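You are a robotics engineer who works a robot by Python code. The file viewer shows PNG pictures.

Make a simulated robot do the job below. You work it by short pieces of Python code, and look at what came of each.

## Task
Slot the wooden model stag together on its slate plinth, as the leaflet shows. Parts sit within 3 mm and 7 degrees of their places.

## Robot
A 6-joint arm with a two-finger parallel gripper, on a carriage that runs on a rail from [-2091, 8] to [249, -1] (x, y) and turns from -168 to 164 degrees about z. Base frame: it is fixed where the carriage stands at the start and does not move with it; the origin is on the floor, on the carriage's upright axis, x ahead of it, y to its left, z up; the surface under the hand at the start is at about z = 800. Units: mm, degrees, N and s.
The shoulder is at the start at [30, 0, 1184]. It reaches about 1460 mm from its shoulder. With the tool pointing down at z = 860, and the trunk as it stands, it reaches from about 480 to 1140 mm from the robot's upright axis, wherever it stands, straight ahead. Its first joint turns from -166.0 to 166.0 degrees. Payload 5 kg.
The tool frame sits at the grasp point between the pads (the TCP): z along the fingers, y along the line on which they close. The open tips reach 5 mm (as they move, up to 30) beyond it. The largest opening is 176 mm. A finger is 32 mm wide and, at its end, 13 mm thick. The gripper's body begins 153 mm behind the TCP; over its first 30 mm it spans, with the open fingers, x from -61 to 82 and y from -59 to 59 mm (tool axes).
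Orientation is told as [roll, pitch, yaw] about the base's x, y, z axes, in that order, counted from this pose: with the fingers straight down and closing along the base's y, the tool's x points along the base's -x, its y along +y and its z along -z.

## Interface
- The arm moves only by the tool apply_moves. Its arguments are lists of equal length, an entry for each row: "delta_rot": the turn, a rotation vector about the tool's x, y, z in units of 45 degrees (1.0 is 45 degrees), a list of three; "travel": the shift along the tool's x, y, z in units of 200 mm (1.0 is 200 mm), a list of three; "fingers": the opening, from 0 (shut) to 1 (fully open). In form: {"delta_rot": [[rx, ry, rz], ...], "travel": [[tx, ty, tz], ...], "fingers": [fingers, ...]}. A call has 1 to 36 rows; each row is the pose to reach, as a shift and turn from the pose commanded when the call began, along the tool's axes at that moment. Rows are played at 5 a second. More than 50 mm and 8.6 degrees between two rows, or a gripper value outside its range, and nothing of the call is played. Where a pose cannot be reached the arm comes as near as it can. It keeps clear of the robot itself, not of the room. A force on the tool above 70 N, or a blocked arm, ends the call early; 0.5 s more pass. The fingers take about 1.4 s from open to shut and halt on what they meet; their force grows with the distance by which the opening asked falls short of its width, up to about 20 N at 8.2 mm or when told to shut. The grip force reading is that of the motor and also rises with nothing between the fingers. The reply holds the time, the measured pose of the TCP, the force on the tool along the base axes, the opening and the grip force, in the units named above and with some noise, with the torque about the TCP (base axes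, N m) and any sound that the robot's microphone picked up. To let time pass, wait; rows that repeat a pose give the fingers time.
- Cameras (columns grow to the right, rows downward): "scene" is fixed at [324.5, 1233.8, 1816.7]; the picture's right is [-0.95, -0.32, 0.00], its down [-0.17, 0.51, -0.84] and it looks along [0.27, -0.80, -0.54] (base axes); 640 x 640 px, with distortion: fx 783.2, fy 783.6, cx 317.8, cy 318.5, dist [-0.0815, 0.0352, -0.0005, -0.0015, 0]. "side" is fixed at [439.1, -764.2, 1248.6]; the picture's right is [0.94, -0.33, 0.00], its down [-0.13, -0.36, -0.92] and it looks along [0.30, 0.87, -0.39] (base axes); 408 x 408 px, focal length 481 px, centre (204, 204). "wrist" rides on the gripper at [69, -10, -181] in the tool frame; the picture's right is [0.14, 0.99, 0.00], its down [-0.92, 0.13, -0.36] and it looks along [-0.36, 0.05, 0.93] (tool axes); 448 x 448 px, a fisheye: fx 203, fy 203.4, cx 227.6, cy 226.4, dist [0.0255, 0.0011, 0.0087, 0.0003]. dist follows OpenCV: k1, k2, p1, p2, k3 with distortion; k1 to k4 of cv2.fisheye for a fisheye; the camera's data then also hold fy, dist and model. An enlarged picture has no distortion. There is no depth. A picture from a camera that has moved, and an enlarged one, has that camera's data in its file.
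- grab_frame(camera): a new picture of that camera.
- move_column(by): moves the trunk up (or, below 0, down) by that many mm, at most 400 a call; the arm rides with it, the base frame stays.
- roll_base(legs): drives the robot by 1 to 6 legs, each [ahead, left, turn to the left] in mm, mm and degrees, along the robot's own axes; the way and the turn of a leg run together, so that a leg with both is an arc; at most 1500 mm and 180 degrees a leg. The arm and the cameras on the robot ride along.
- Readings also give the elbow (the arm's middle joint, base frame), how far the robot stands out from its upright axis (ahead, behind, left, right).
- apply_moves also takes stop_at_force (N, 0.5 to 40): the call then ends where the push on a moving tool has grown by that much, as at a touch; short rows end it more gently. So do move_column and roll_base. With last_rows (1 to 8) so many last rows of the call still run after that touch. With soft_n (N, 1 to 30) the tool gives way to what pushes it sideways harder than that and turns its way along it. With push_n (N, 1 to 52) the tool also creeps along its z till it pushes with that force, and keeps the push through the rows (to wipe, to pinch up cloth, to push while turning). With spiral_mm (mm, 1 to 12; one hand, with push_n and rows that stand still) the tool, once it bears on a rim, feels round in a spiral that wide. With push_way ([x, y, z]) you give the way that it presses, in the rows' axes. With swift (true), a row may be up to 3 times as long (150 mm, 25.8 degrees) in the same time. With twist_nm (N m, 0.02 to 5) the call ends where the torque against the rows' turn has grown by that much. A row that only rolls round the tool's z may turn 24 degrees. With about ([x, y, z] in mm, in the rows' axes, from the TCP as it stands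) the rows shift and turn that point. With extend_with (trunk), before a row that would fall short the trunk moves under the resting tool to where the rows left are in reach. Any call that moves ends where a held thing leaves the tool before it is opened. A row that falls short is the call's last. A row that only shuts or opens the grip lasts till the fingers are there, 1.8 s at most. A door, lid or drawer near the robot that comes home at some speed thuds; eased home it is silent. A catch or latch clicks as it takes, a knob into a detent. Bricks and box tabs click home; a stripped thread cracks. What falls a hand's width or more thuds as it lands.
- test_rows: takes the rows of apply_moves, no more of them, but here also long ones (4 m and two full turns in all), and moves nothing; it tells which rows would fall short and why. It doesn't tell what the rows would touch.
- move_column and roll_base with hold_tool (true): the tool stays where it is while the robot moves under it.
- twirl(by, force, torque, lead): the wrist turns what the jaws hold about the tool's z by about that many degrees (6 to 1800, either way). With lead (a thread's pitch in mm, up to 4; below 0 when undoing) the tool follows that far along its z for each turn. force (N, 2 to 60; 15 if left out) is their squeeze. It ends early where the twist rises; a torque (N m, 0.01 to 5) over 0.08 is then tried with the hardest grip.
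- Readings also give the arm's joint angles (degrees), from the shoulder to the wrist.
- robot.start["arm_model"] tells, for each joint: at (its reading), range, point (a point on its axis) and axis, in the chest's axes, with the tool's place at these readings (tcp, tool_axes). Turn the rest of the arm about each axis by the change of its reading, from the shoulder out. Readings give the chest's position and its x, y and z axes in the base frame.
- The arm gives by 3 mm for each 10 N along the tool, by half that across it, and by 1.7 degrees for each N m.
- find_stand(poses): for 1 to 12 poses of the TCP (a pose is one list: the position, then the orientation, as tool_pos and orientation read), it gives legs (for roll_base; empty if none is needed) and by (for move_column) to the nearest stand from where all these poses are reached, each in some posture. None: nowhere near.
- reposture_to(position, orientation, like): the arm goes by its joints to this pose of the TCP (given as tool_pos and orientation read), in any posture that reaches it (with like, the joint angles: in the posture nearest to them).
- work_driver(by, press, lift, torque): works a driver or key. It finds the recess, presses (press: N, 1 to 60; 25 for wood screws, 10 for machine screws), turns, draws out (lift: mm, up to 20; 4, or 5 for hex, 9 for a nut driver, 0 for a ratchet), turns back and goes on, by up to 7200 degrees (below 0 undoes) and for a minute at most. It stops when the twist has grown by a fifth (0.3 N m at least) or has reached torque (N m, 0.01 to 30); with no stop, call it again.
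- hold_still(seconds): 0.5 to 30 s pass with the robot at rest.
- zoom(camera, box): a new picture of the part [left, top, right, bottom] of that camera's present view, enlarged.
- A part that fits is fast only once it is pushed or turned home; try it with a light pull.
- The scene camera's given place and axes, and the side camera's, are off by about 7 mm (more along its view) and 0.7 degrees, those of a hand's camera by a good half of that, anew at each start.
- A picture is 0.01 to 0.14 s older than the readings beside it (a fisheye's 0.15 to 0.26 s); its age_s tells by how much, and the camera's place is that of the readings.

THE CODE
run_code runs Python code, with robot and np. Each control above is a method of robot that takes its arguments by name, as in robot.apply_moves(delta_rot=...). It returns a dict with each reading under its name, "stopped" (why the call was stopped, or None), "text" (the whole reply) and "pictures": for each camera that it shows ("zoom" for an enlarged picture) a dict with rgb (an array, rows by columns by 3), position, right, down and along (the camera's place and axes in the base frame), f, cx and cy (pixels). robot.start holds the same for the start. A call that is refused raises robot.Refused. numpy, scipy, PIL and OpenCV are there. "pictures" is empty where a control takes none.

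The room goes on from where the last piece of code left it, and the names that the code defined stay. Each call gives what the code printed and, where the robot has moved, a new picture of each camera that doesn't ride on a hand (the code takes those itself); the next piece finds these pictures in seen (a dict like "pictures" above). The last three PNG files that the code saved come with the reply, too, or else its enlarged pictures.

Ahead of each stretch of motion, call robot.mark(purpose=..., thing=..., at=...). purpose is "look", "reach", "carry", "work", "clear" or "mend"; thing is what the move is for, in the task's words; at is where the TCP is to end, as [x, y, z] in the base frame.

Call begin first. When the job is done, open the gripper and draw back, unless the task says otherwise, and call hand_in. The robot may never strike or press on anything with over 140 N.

Request:
begin()

```text
The code runs in /workdir/runs/start0.
t: 0.0
tool_pos: [701.9, -203.0, 1156.7]
orientation: [0.0, 0.0, -0.1]
wrist_force: [0.5, 0.1, -0.6]
moment: [0.04, 0.02, -0.01]
gripper_width: 176.2
grasp_force: 0.1
joint angles: [16.7, 24.7, 0.0, 105.0, 0.0, 50.2, -16.7]
elbow: [325.6, -89.3, 1756.8]
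trunk travel left (down, up): [-151.0, 199.0]
robot x, y, heading: [-2.7, -1.0, 0.2]
stands out: [770.0, 2322.0, 351.0, 322.0]
chest position: [-0.1, -0.3, 1185.0]
chest axes: [[1.0, 0.0, 0.0], [0.0, 1.0, 0.0], [0.0, 0.0, 1.0]]
at 0 s; pictures: scene, side
```

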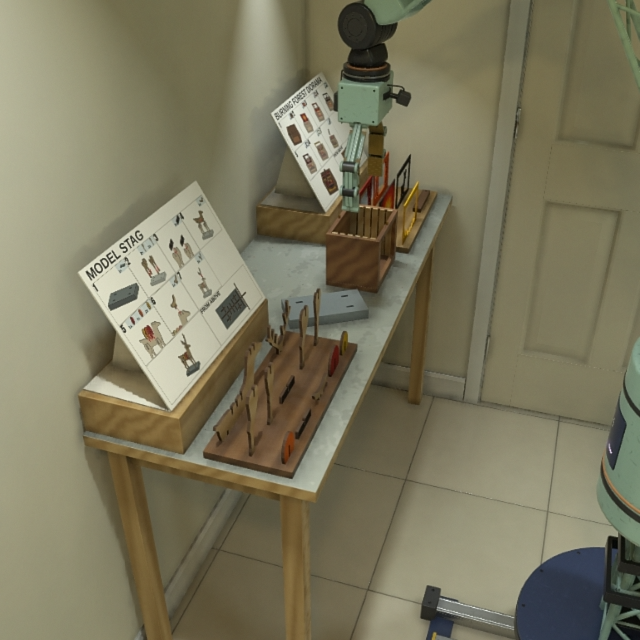

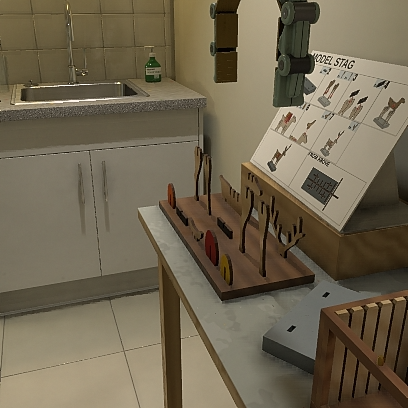

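```python
from PIL import Image
import cv2
def sv(p,name,scale=1):
    a=p['rgb'] if isinstance(p,dict) else p
    im=Image.fromarray(np.asarray(a).astype(np.uint8))
    if scale!=1: im=im.resize((int(im.width*scale),int(im.height*scale)),Image.LANCZOS)
    im.save(name)
print(robot.start.keys())
print(robot.start['arm_model'])
z=robot.zoom(camera='scene',box=[70,170,280,420]); print(z['text']); print({k:(v if k!='rgb' else v.shape) for k,v in z['pictures']['zoom'].items()})
sv(z['pictures']['zoom'],'a.png')
z=robot.zoom(camera='side',box=[240,45,408,235]); sv(z['pictures']['zoom'],'b.png')
w=robot.grab_frame(camera='wrist'); print({k:(v if k!='rgb' else v.shape) for k,v in w['pictures']['wrist'].items()})
sv(w['pictures']['wrist'],'c.png',2)
```

```text
dict_keys(['stopped', 'text', 't', 'tool_pos', 'orientation', 'wrist_force', 'moment', 'gripper_width', 'grasp_force', 'joint angles', 'elbow', 'trunk travel left (down, up)', 'robot x, y, heading', 'stands out', 'chest position', 'chest axes', 'pictures', 'arm_model'])
{'at': [16.67, 24.71, 0.0, 105.04, 0.0, 50.25, -16.68], 'range': [[-164.0, 164.0], [-84.0, 118.0], [0.0, 0.0], [2.0, 147.0], [-164.0, 164.0], [-115.0, 115.0], [-172.0, 172.0]], 'point': [[30.0, 0.0, -178.0], [30.0, 0.0, 0.0], [108.1, -23.4, 177.0], [329.3, -89.6, 571.3], [467.8, -131.1, 509.6], [703.4, -201.7, 305.1], [703.4, -201.7, 235.1]], 'axis': [[0.0, 0.0, -1.0], [0.2869, 0.958, 0.0], [0.0, 0.0, 0.0], [0.2869, 0.958, 0.0], [0.7365, -0.2206, -0.6394], [0.2869, 0.958, 0.0], [0.0001, 0.0, -1.0]], 'slides': [False, False, False, False, False, False, False], 'tcp': [703.4, -201.7, -27.9], 'tool_axes': [[-1.0, -0.0001, -0.0001], [-0.0001, 1.0, 0.0], [0.0001, 0.0, -1.0]]}
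2.54 times; it has an f, cx and cy of its own
{'position': array([ 324.5, 1233.8, 1816.7]), 'right': array([-0.9475, -0.3198,  0.    ]), 'down': array([-0.1728,  0.512 , -0.8414]), 'along': array([ 0.2691, -0.7972, -0.5404]), 'f': 1988.6, 'cx': 685.2, 'cy': 380.1, 'age_s': 0.036, 'rgb': (640, 640, 3)}
{'position': array([ 633.8, -212. , 1337.5]), 'right': array([-1.378e-01,  9.905e-01, -1.000e-04]), 'down': array([0.9231, 0.1285, 0.3623]), 'along': array([ 0.3589,  0.0499, -0.932 ]), 'f': 203.0, 'cx': 227.6, 'cy': 226.4, 'fy': 203.4, 'dist': array([0.0255, 0.0011, 0.0087, 0.0003]), 'model': 'fisheye', 'age_s': 0.187, 'rgb': (448, 448, 3)}
at 0 s; pictures: a.png, b.png, c.png
```

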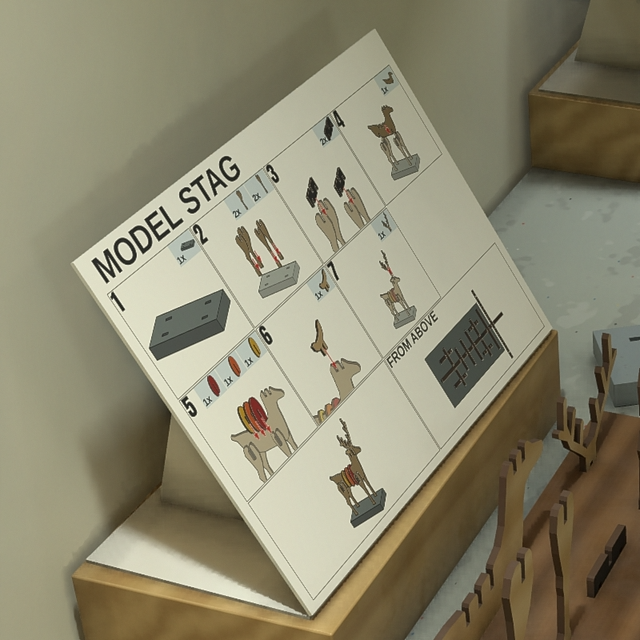

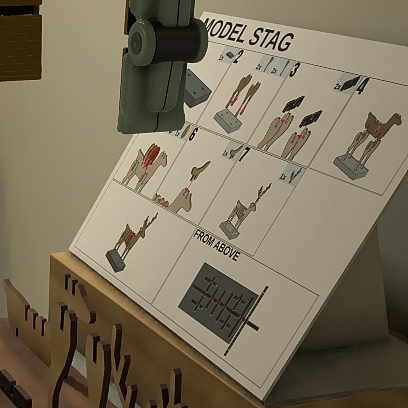

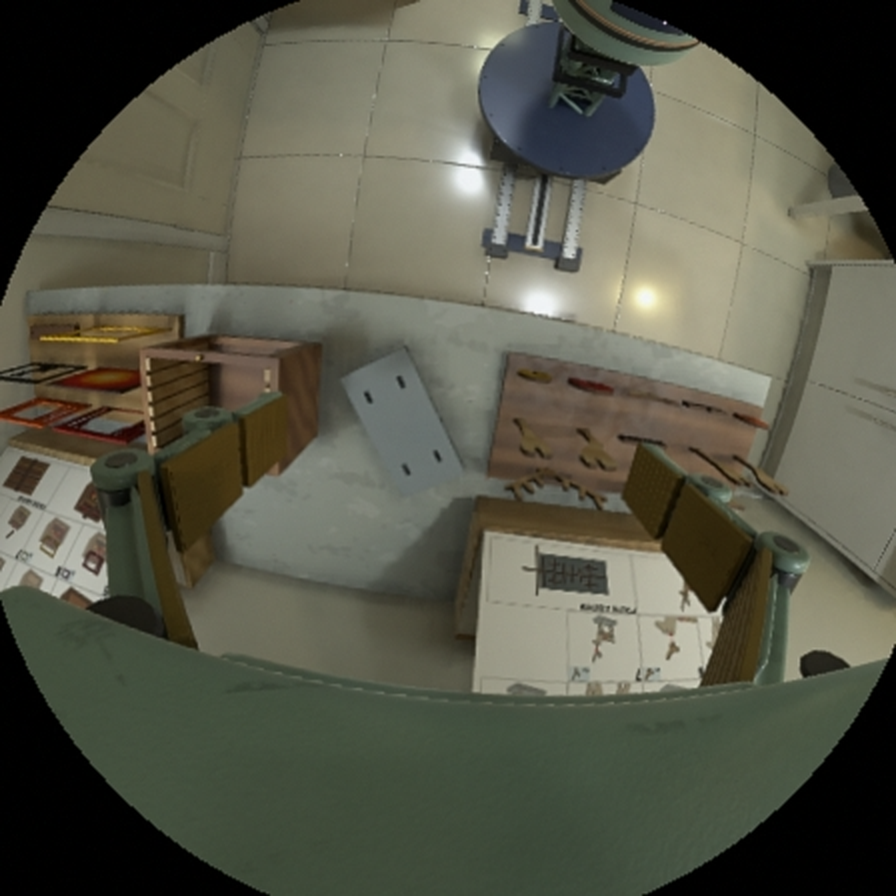

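```python
def Z(cam,box):
    return robot.zoom(camera=cam,box=[float(b) for b in box])['pictures']['zoom']
def R_of(p): return np.array([p['right'],p['down'],p['along']],float)
def proj(p,X):
    X=np.atleast_2d(np.asarray(X,float)); c=(X-p['position'])@R_of(p).T
    x=c[:,0]/c[:,2]; y=c[:,1]/c[:,2]
    f=p['f']; fy=p.get('fy',f)
    if 'dist' in p and p.get('model')=='fisheye':
        r=np.hypot(c[:,0],c[:,1]); th=np.arctan2(r,c[:,2]); k=p['dist']
        td=th*(1+k[0]*th**2+k[1]*th**4+k[2]*th**6+k[3]*th**8)
        x=c[:,0]/np.maximum(r,1e-9)*td; y=c[:,1]/np.maximum(r,1e-9)*td
    elif 'dist' in p:
        k1,k2,p1,p2,k3=p['dist']; r2=x*x+y*y; s=1+k1*r2+k2*r2**2+k3*r2**3
        x,y=x*s+2*p1*x*y+p2*(r2+2*x*x), y*s+p1*(r2+2*y*y)+2*p2*x*y
    return np.stack([p['cx']+f*x,p['cy']+fy*y],1)
def ray(p,uv):
    uv=np.atleast_2d(np.asarray(uv,float)); f=p['f']; fy=p.get('fy',f)
    x=(uv[:,0]-p['cx'])/f; y=(uv[:,1]-p['cy'])/fy
    if 'dist' in p and p.get('model')=='fisheye':
        td=np.hypot(x,y); k=p['dist']; th=td.copy()
        for i in range(20): th=td/(1+k[0]*th**2+k[1]*th**4+k[2]*th**6+k[3]*th**8)
        s=np.sin(th)/np.maximum(td,1e-9); d=np.stack([x*s,y*s,np.cos(th)],1)
    else:
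        if 'dist' in p:
            K=np.eye(3); u=cv2.undistortPoints(np.stack([x,y],1)[:,None,:],K,np.array(p['dist'],float))[:,0]; x,y=u[:,0],u[:,1]
        d=np.stack([x,y,np.ones_like(x)],1)
    d=d@R_of(p); return d/np.linalg.norm(d,axis=1,keepdims=True)
def onplane(p,uv,P0,n):
    d=ray(p,uv); o=np.array(p['position'],float); n=np.array(n,float)
    t=((np.array(P0,float)-o)@n)/(d@n); return o+d*t[:,None]
def onz(p,uv,z): return onplane(p,uv,[0,0,z],[0,0,1])
def tri(obs):
    A=np.zeros((3,3)); b=np.zeros(3)
    for p,uv in obs:
        d=ray(p,uv)[0]; M=np.eye(3)-np.outer(d,d); A+=M; b+=M@p['position']
    X=np.linalg.solve(A,b); e=[np.linalg.norm(np.cross(X-p['position'],ray(p,uv)[0])) for p,uv in obs]
    return X,e
np.set_printoptions(precision=2,suppress=True)
S0=robot.start['pictures']['scene']; D0=robot.start['pictures']['side']; W0=w['pictures']['wrist']
sv(Z('scene',[90,215,197,322]),'a.png');sv(Z('scene',[140,185,247,292]),'b.png');sv(Z('scene',[115,275,222,382]),'c.png')
```

```text
at 0 s; pictures: a.png, b.png, c.png
```

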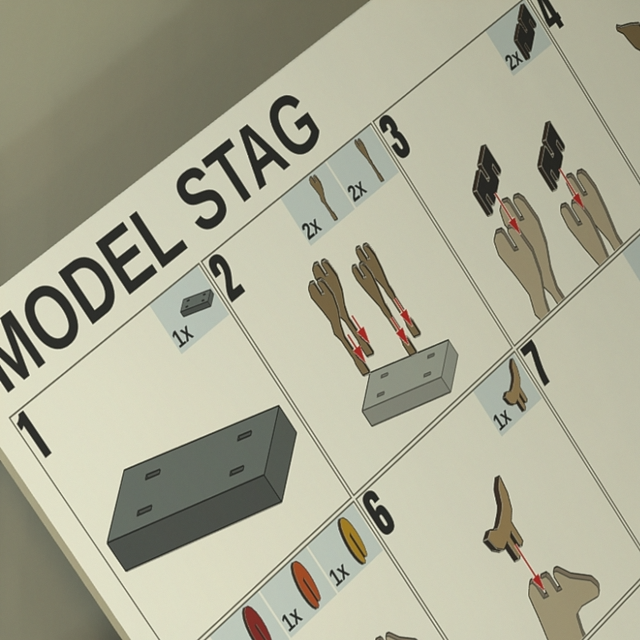

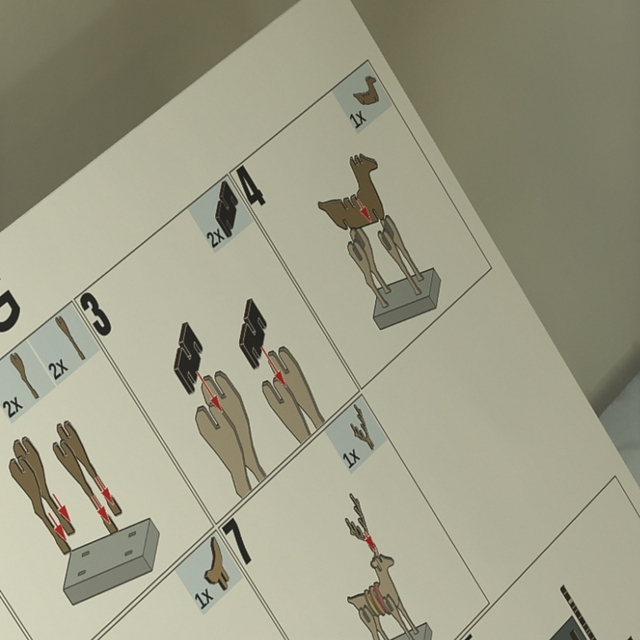

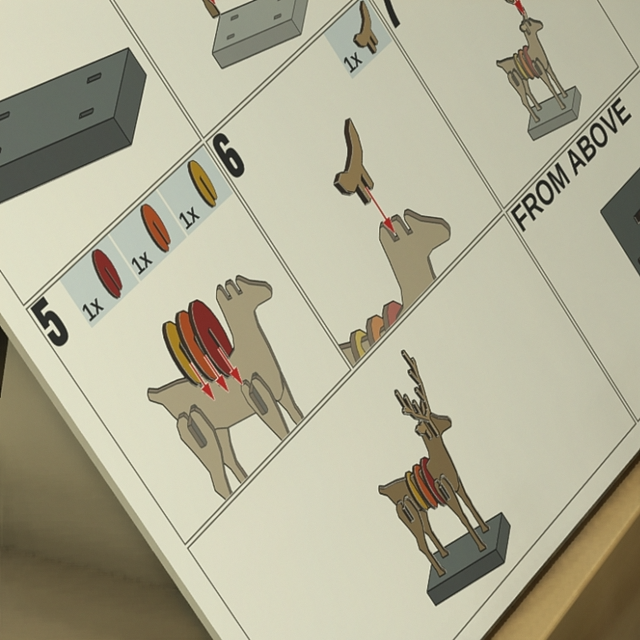

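```python
def mosaic(cam,box,scale=6):
    # undistorted pinhole mosaic of the box
    base=robot.grab_frame(camera=cam)['pictures'][cam]
    N=base['rgb'].shape[0]; t=N/scale
    l,tp,r,b=box
    nx=max(1,int(np.ceil((r-l-t)/(t*0.88)))+1); ny=max(1,int(np.ceil((b-tp-t)/(t*0.88)))+1)
    zs=[Z(cam,[x,y,x+t,y+t]) for y in np.linspace(tp,max(tp,b-t),ny) for x in np.linspace(l,max(l,r-t),nx)]
    f=base['f']*scale
    P={k:zs[0][k] for k in ('position','right','down','along')}; P.update(f=f,cx=0,cy=0)
    c=proj(P,base['position']+1000*ray(base,[[l,tp],[r,tp],[l,b],[r,b]]))
    P['cx']=-c[:,0].min(); P['cy']=-c[:,1].min()
    Wd=int(np.ptp(c[:,0])); H=int(np.ptp(c[:,1]))
    uu,vv=np.meshgrid(np.arange(Wd),np.arange(H)); X=P['position']+1000*ray(P,np.stack([uu.ravel(),vv.ravel()],1))
    acc=np.zeros((H,Wd,3)); ws=np.zeros((H,Wd))
    for z in zs:
        m=proj(z,X).reshape(H,Wd,2).astype(np.float32); n=z['rgb'].shape[0]
        wt=np.clip(np.minimum(np.minimum(m[...,0],n-1-m[...,0]),np.minimum(m[...,1],n-1-m[...,1])),0,30)
        acc+=cv2.remap(z['rgb'],m[...,0],m[...,1],cv2.INTER_CUBIC)*wt[...,None]; ws+=wt
    P['rgb']=(acc/np.maximum(ws,1e-6)[...,None]).clip(0,255).astype(np.uint8)
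    return P
L=mosaic('scene',[70,170,280,420])
cs=proj(L,S0['position']+1000*ray(S0,[[78,272],[195,180],[266,298],[170,409]]))
Hm=cv2.getPerspectiveTransform(cs.astype(np.float32),np.float32([[0,0],[1600,0],[1600,1400],[0,1400]]))
LR=cv2.warpPerspective(L['rgb'],Hm,(1600,1400),flags=cv2.INTER_CUBIC); sv(LR,'a.png')
MS=mosaic('scene',[195,275,380,485]); sv(MS,'b.png')
MD=mosaic('side',[150,135,370,385]); sv(MD,'c.png')
print(MS['rgb'].shape,MD['rgb'].shape)
```

```text
(1265, 1115, 3) (1499, 1319, 3)
at 0 s; pictures: a.png, b.png, c.png
```

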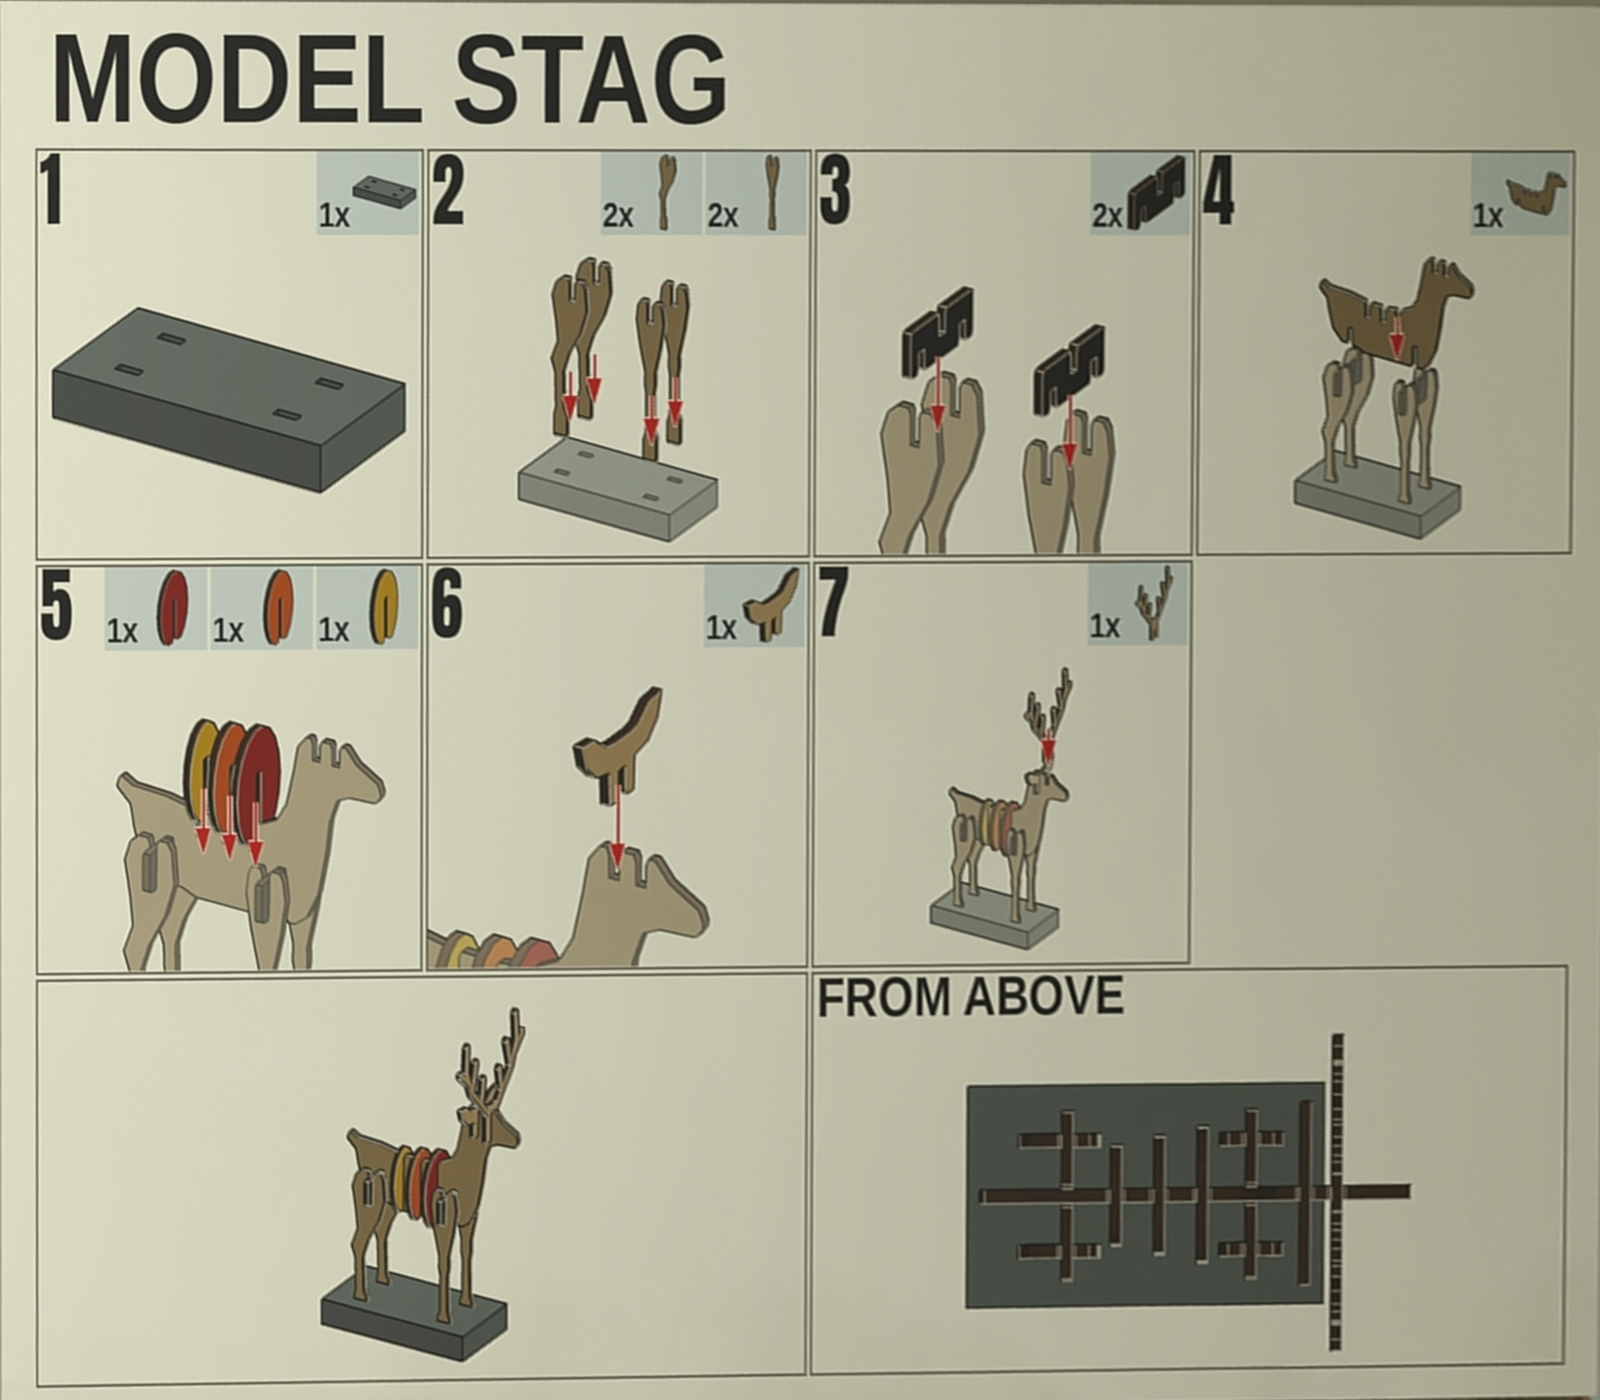

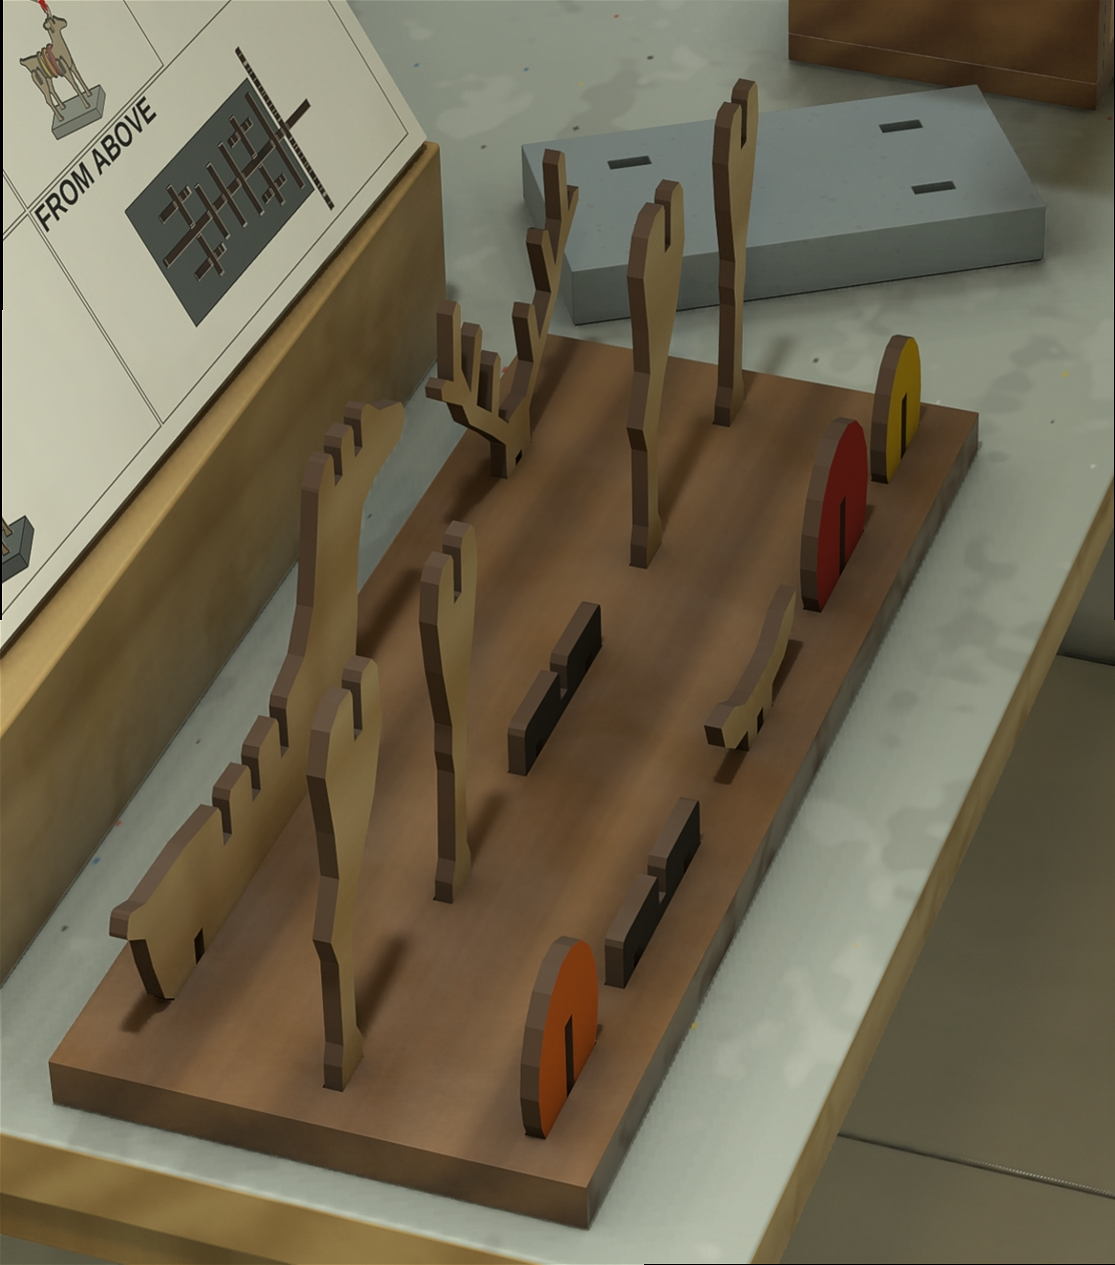

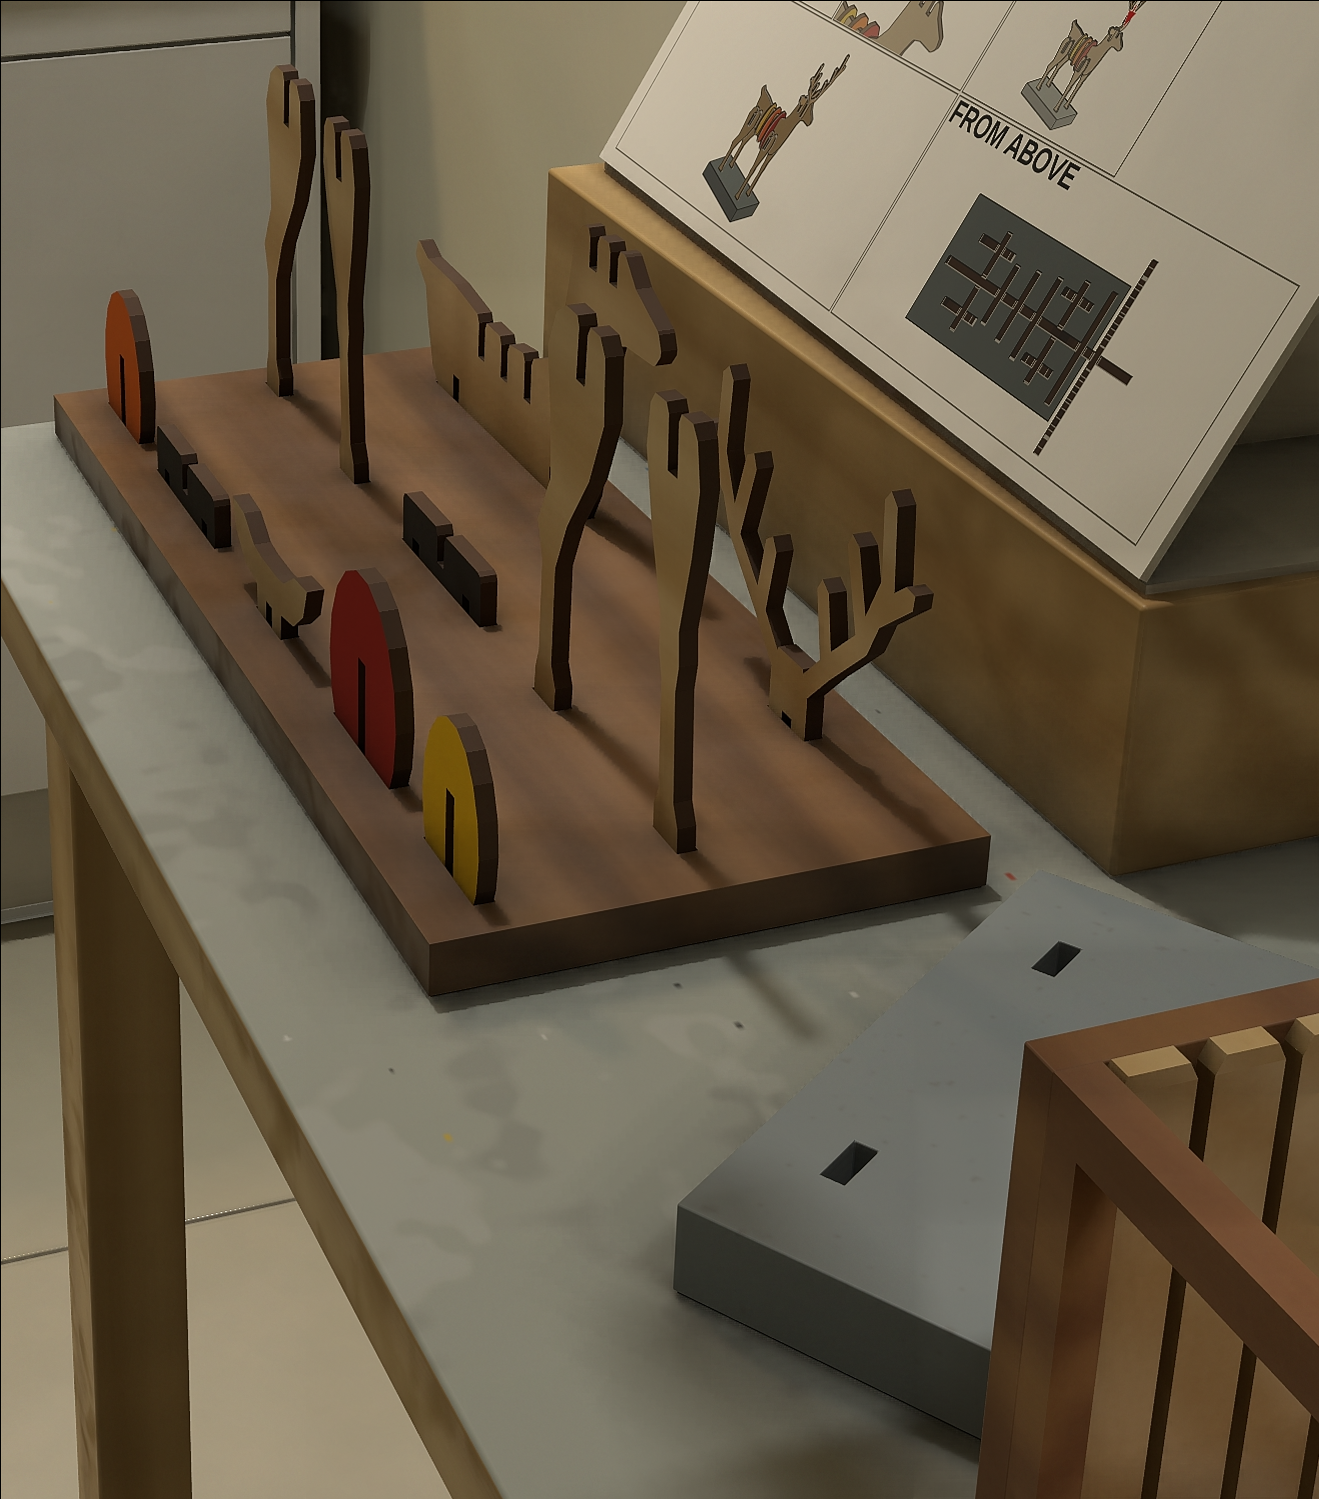

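```python
WP0=Z('wrist',[160,168,245,253]); sv(WP0,'a.png',2)
print({k:(v if k!='rgb' else v.shape) for k,v in WP0.items()})
WR0=Z('wrist',[240,170,330,260]); sv(WR0,'b.png',2)
print({k:(v if k!='rgb' else v.shape) for k,v in WR0.items()})
WR1=Z('wrist',[315,175,400,260]); sv(WR1,'c.png',2)
print({k:(v if k!='rgb' else v.shape) for k,v in WR1.items()})
```

```text
{'position': array([ 633.8, -212. , 1337.5]), 'right': array([-0.14,  0.99, -0.  ]), 'down': array([0.92, 0.13, 0.36]), 'along': array([ 0.36,  0.05, -0.93]), 'f': 1012.5, 'cx': 358.6, 'cy': 309.6, 'age_s': 0.187, 'rgb': (448, 448, 3)}
{'position': array([ 633.8, -212. , 1337.5]), 'right': array([-0.14,  0.99, -0.  ]), 'down': array([0.92, 0.13, 0.36]), 'along': array([ 0.36,  0.05, -0.93]), 'f': 893.1, 'cx': -54.6, 'cy': 281.0, 'age_s': 0.187, 'rgb': (448, 448, 3)}
{'position': array([ 633.8, -212. , 1337.5]), 'right': array([-0.14,  0.99, -0.  ]), 'down': array([0.92, 0.13, 0.36]), 'along': array([ 0.36,  0.05, -0.93]), 'f': 669.4, 'cx': -306.2, 'cy': 263.9, 'age_s': 0.187, 'rgb': (448, 448, 3)}
at 0 s; pictures: a.png, b.png, c.png
```

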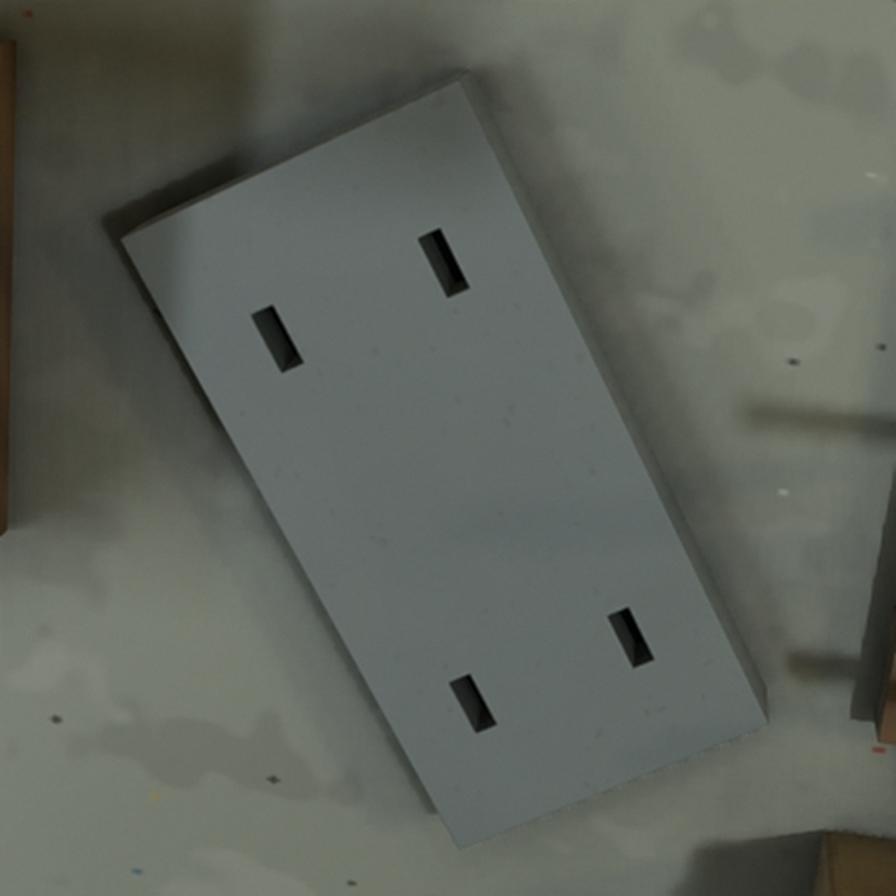

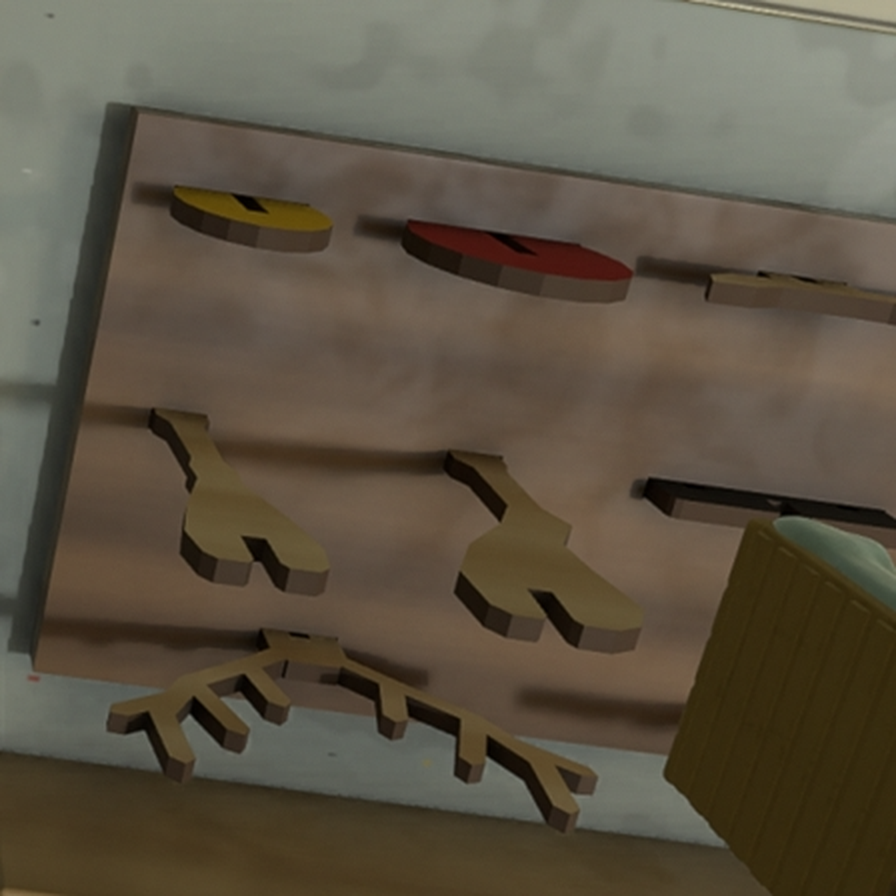

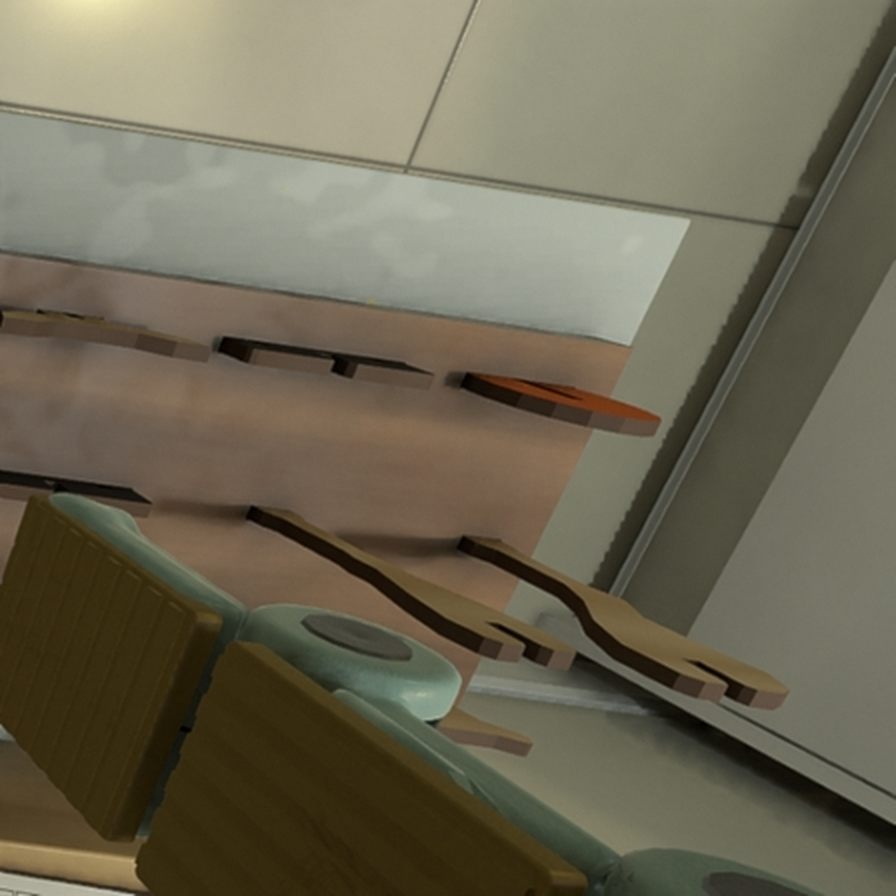

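```python
def h(u,v,s=2): return ((u+.5)/s-.5,(v+.5)/s-.5)
OBS={
'rA':[(MS,(978,412)),(MD,(430,943)),(WR0,h(137,111))],
'rB':[(MD,(990,836)),(WR0,h(34,671))],
'rC':[(MS,(587,1187)),(MD,(54,395)),(WR1,h(630,347))],
'P1':[(MS,(1045,207)),(MD,(679,1206)),(WP0,h(459,80))],
'P2':[(MS,(977,85)),(WP0,h(122,240))],
'P3':[(MS,(522,146)),(WP0,h(461,848))],
'P4':[(MS,(573,270)),(MD,(1034,870)),(WP0,h(767,720))],
'H1':[(MS,(934,187)),(MD,(849,1163)),(WP0,h(443.5,262.5))],
'H2':[(MS,(901,126)),(WP0,h(277,338.5))],
'H3':[(MS,(629,162)),(WP0,h(473,703))],
'H4':[(MD,(1056,959)),(WP0,h(631,637))],
'ant1':[(MS,(554,151)),(MD,(901,490)),(WR0,h(178,771))],
'ant2':[(MS,(449,302)),(MD,(737,365)),(WR0,h(565,822))],
}
for k,o in OBS.items(): print(k,*map(np.array,tri(o)))
def crop(p,box,s,name,grid=10,pts=None,gam=0.75):
    a=p['rgb'] if isinstance(p,dict) else p
    l,t,r,b=[int(v) for v in box]
    M=np.float32([[s,0,-l*s],[0,s,-t*s]])
    im=cv2.warpAffine(a,M,(int((r-l)*s),int((b-t)*s)),flags=cv2.INTER_CUBIC)
    im=(255*(im/255.)**gam).astype(np.uint8)
    if grid:
        for x in range((l//grid+1)*grid,r,grid):
            cv2.line(im,(int((x-l)*s),0),(int((x-l)*s),6),(0,255,255),1)
            if x%(grid*2)==0: cv2.putText(im,str(x),(int((x-l)*s)-12,18),0,0.35,(0,255,255),1)
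        for y in range((t//grid+1)*grid,b,grid):
            cv2.line(im,(0,int((y-t)*s)),(6,int((y-t)*s)),(0,255,255),1)
            if y%(grid*2)==0: cv2.putText(im,str(y),(8,int((y-t)*s)+4),0,0.35,(0,255,255),1)
    if pts is not None:
        for q in pts: cv2.circle(im,(int(round((q[0]-l)*s)),int(round((q[1]-t)*s))),2,(255,0,0),-1)
    if name: sv(im,name)
    return im
print(repr(W0['position']),W0['right'].tolist(),W0['down'].tolist(),W0['along'].tolist())
sv(Z('scene',[310,115,417,222]),'a.png'); sv(Z('side',[200,0,325,125]),'b.png',2)
sv(Z('scene',[230,180,430,380]),'c.png')
```

```text
rA [ 689.43 -142.9   825.6 ] [12.47 11.78  8.04]
rB [ 868.38 -131.38  804.96] [1.78 1.78]
rC [690.27 276.08 823.1 ] [ 8.63 11.83  7.79]
P1 [ 700.4  -274.54  832.74] [13.84 11.52  8.43]
P2 [ 749.16 -339.65  854.43] [5.94 5.94]
P3 [ 908.03 -245.68  845.69] [8. 8.]
P4 [ 858.73 -173.41  831.88] [14.7  12.29  6.54]
H1 [ 745.23 -273.76  833.04] [14.25 11.71  7.95]
H2 [ 769.15 -302.03  852.3 ] [6.42 6.42]
H3 [ 863.12 -246.13  847.58] [7.68 7.68]
H4 [ 841.96 -206.61  814.72] [1.57 1.57]
ant1 [ 842.77 -112.89  924.05] [13.58 11.89  5.48]
ant2 [842.88  -9.69 923.81] [12.79 12.33  5.67]
array([ 633.8, -212. , 1337.5]) [-0.1378, 0.9905, -0.0001] [0.9231, 0.1285, 0.3623] [0.3589, 0.0499, -0.932]
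at 0 s; pictures: a.png, b.png, c.png
```

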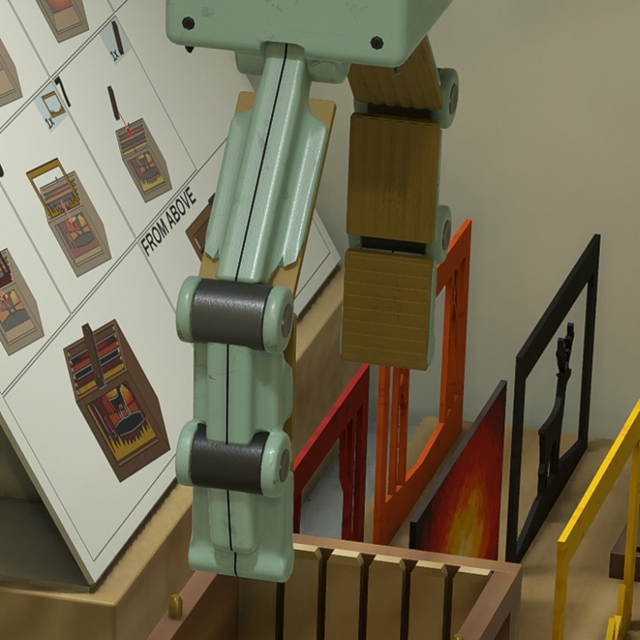

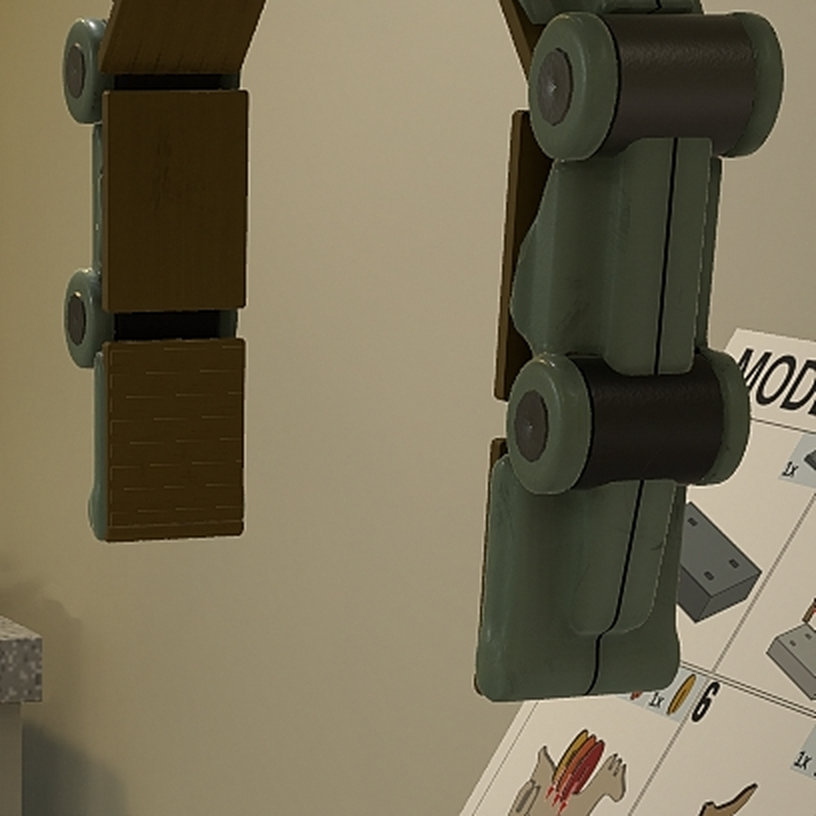

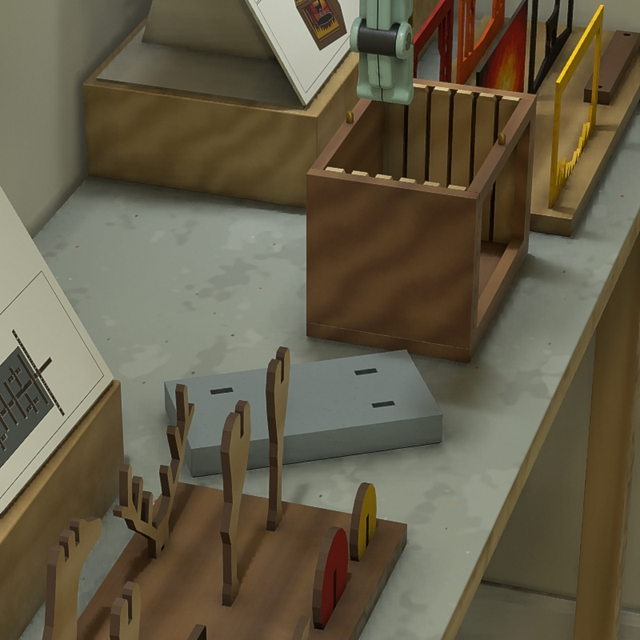

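```python
for i in range(6):
    w=robot.grab_frame(camera='wrist'); p=w['pictures']['wrist']
    print([ (k,v) for k,v in w.items() if k not in('pictures',)], p['position'].tolist(),p['along'].tolist())
r=robot.test_rows(delta_rot=[[0,0,0]],travel=[[0,0,0]],fingers=[1]); print(r)
print([m for m in dir(robot) if not m.startswith('_')])
```

```text
[('stopped', None), ('text', 'taken'), ('taken', '')] [633.8, -212.0, 1337.5] [0.3589, 0.0499, -0.932]
[('stopped', None), ('text', 'taken'), ('taken', '')] [633.8, -212.0, 1337.5] [0.3589, 0.0499, -0.932]
[('stopped', None), ('text', 'taken'), ('taken', '')] [633.8, -212.0, 1337.5] [0.3589, 0.0499, -0.932]
[('stopped', None), ('text', 'taken'), ('taken', '')] [633.8, -212.0, 1337.5] [0.3589, 0.0499, -0.932]
[('stopped', None), ('text', 'taken'), ('taken', '')] [633.8, -212.0, 1337.5] [0.3589, 0.0499, -0.932]
[('stopped', None), ('text', 'taken'), ('taken', '')] [633.8, -212.0, 1337.5] [0.3589, 0.0499, -0.932]
{'stopped': None, 'text': 'every row is in reach', 'every row is in reach': '', 'pictures': {}}
['Refused', 'start']
at 0 s; pictures: scene, side
```

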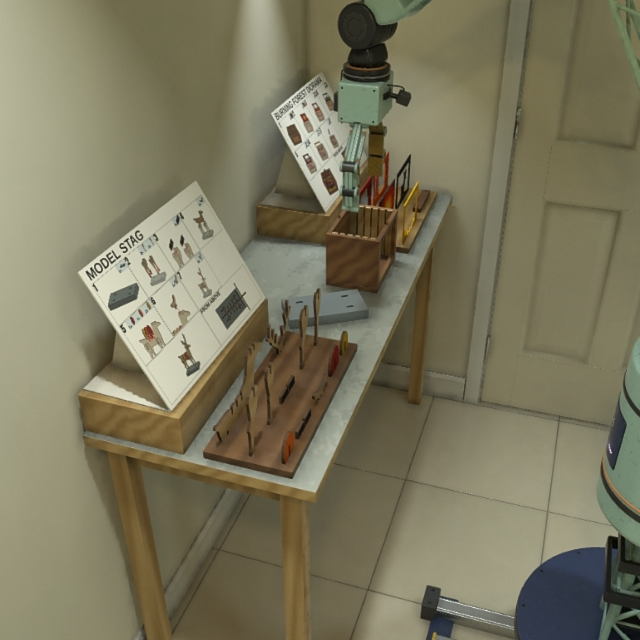

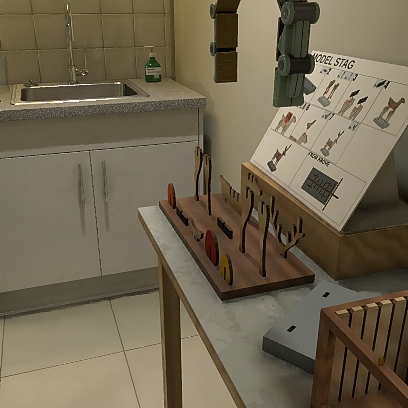

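```python
FL0=Z('wrist',[70,190,155,280]); FR0=Z('wrist',[300,215,390,310])
FS0=Z('scene',[310,115,416.7,221.7]); FD0=Z('side',[195,15,263,83]); 
a=crop(FL0,[0,0,448,448],2.5,'a.png',gam=0.5); b=crop(FR0,[0,0,448,448],2.5,'b.png',gam=0.5)
c=np.hstack([crop(FS0,[320,90,480,390],4,None,gam=.6),crop(FD0,[70,8,290,408],3,None,gam=.45)]); sv(c,'c.png')
```

```text
at 0 s; pictures: a.png, b.png, c.png
```

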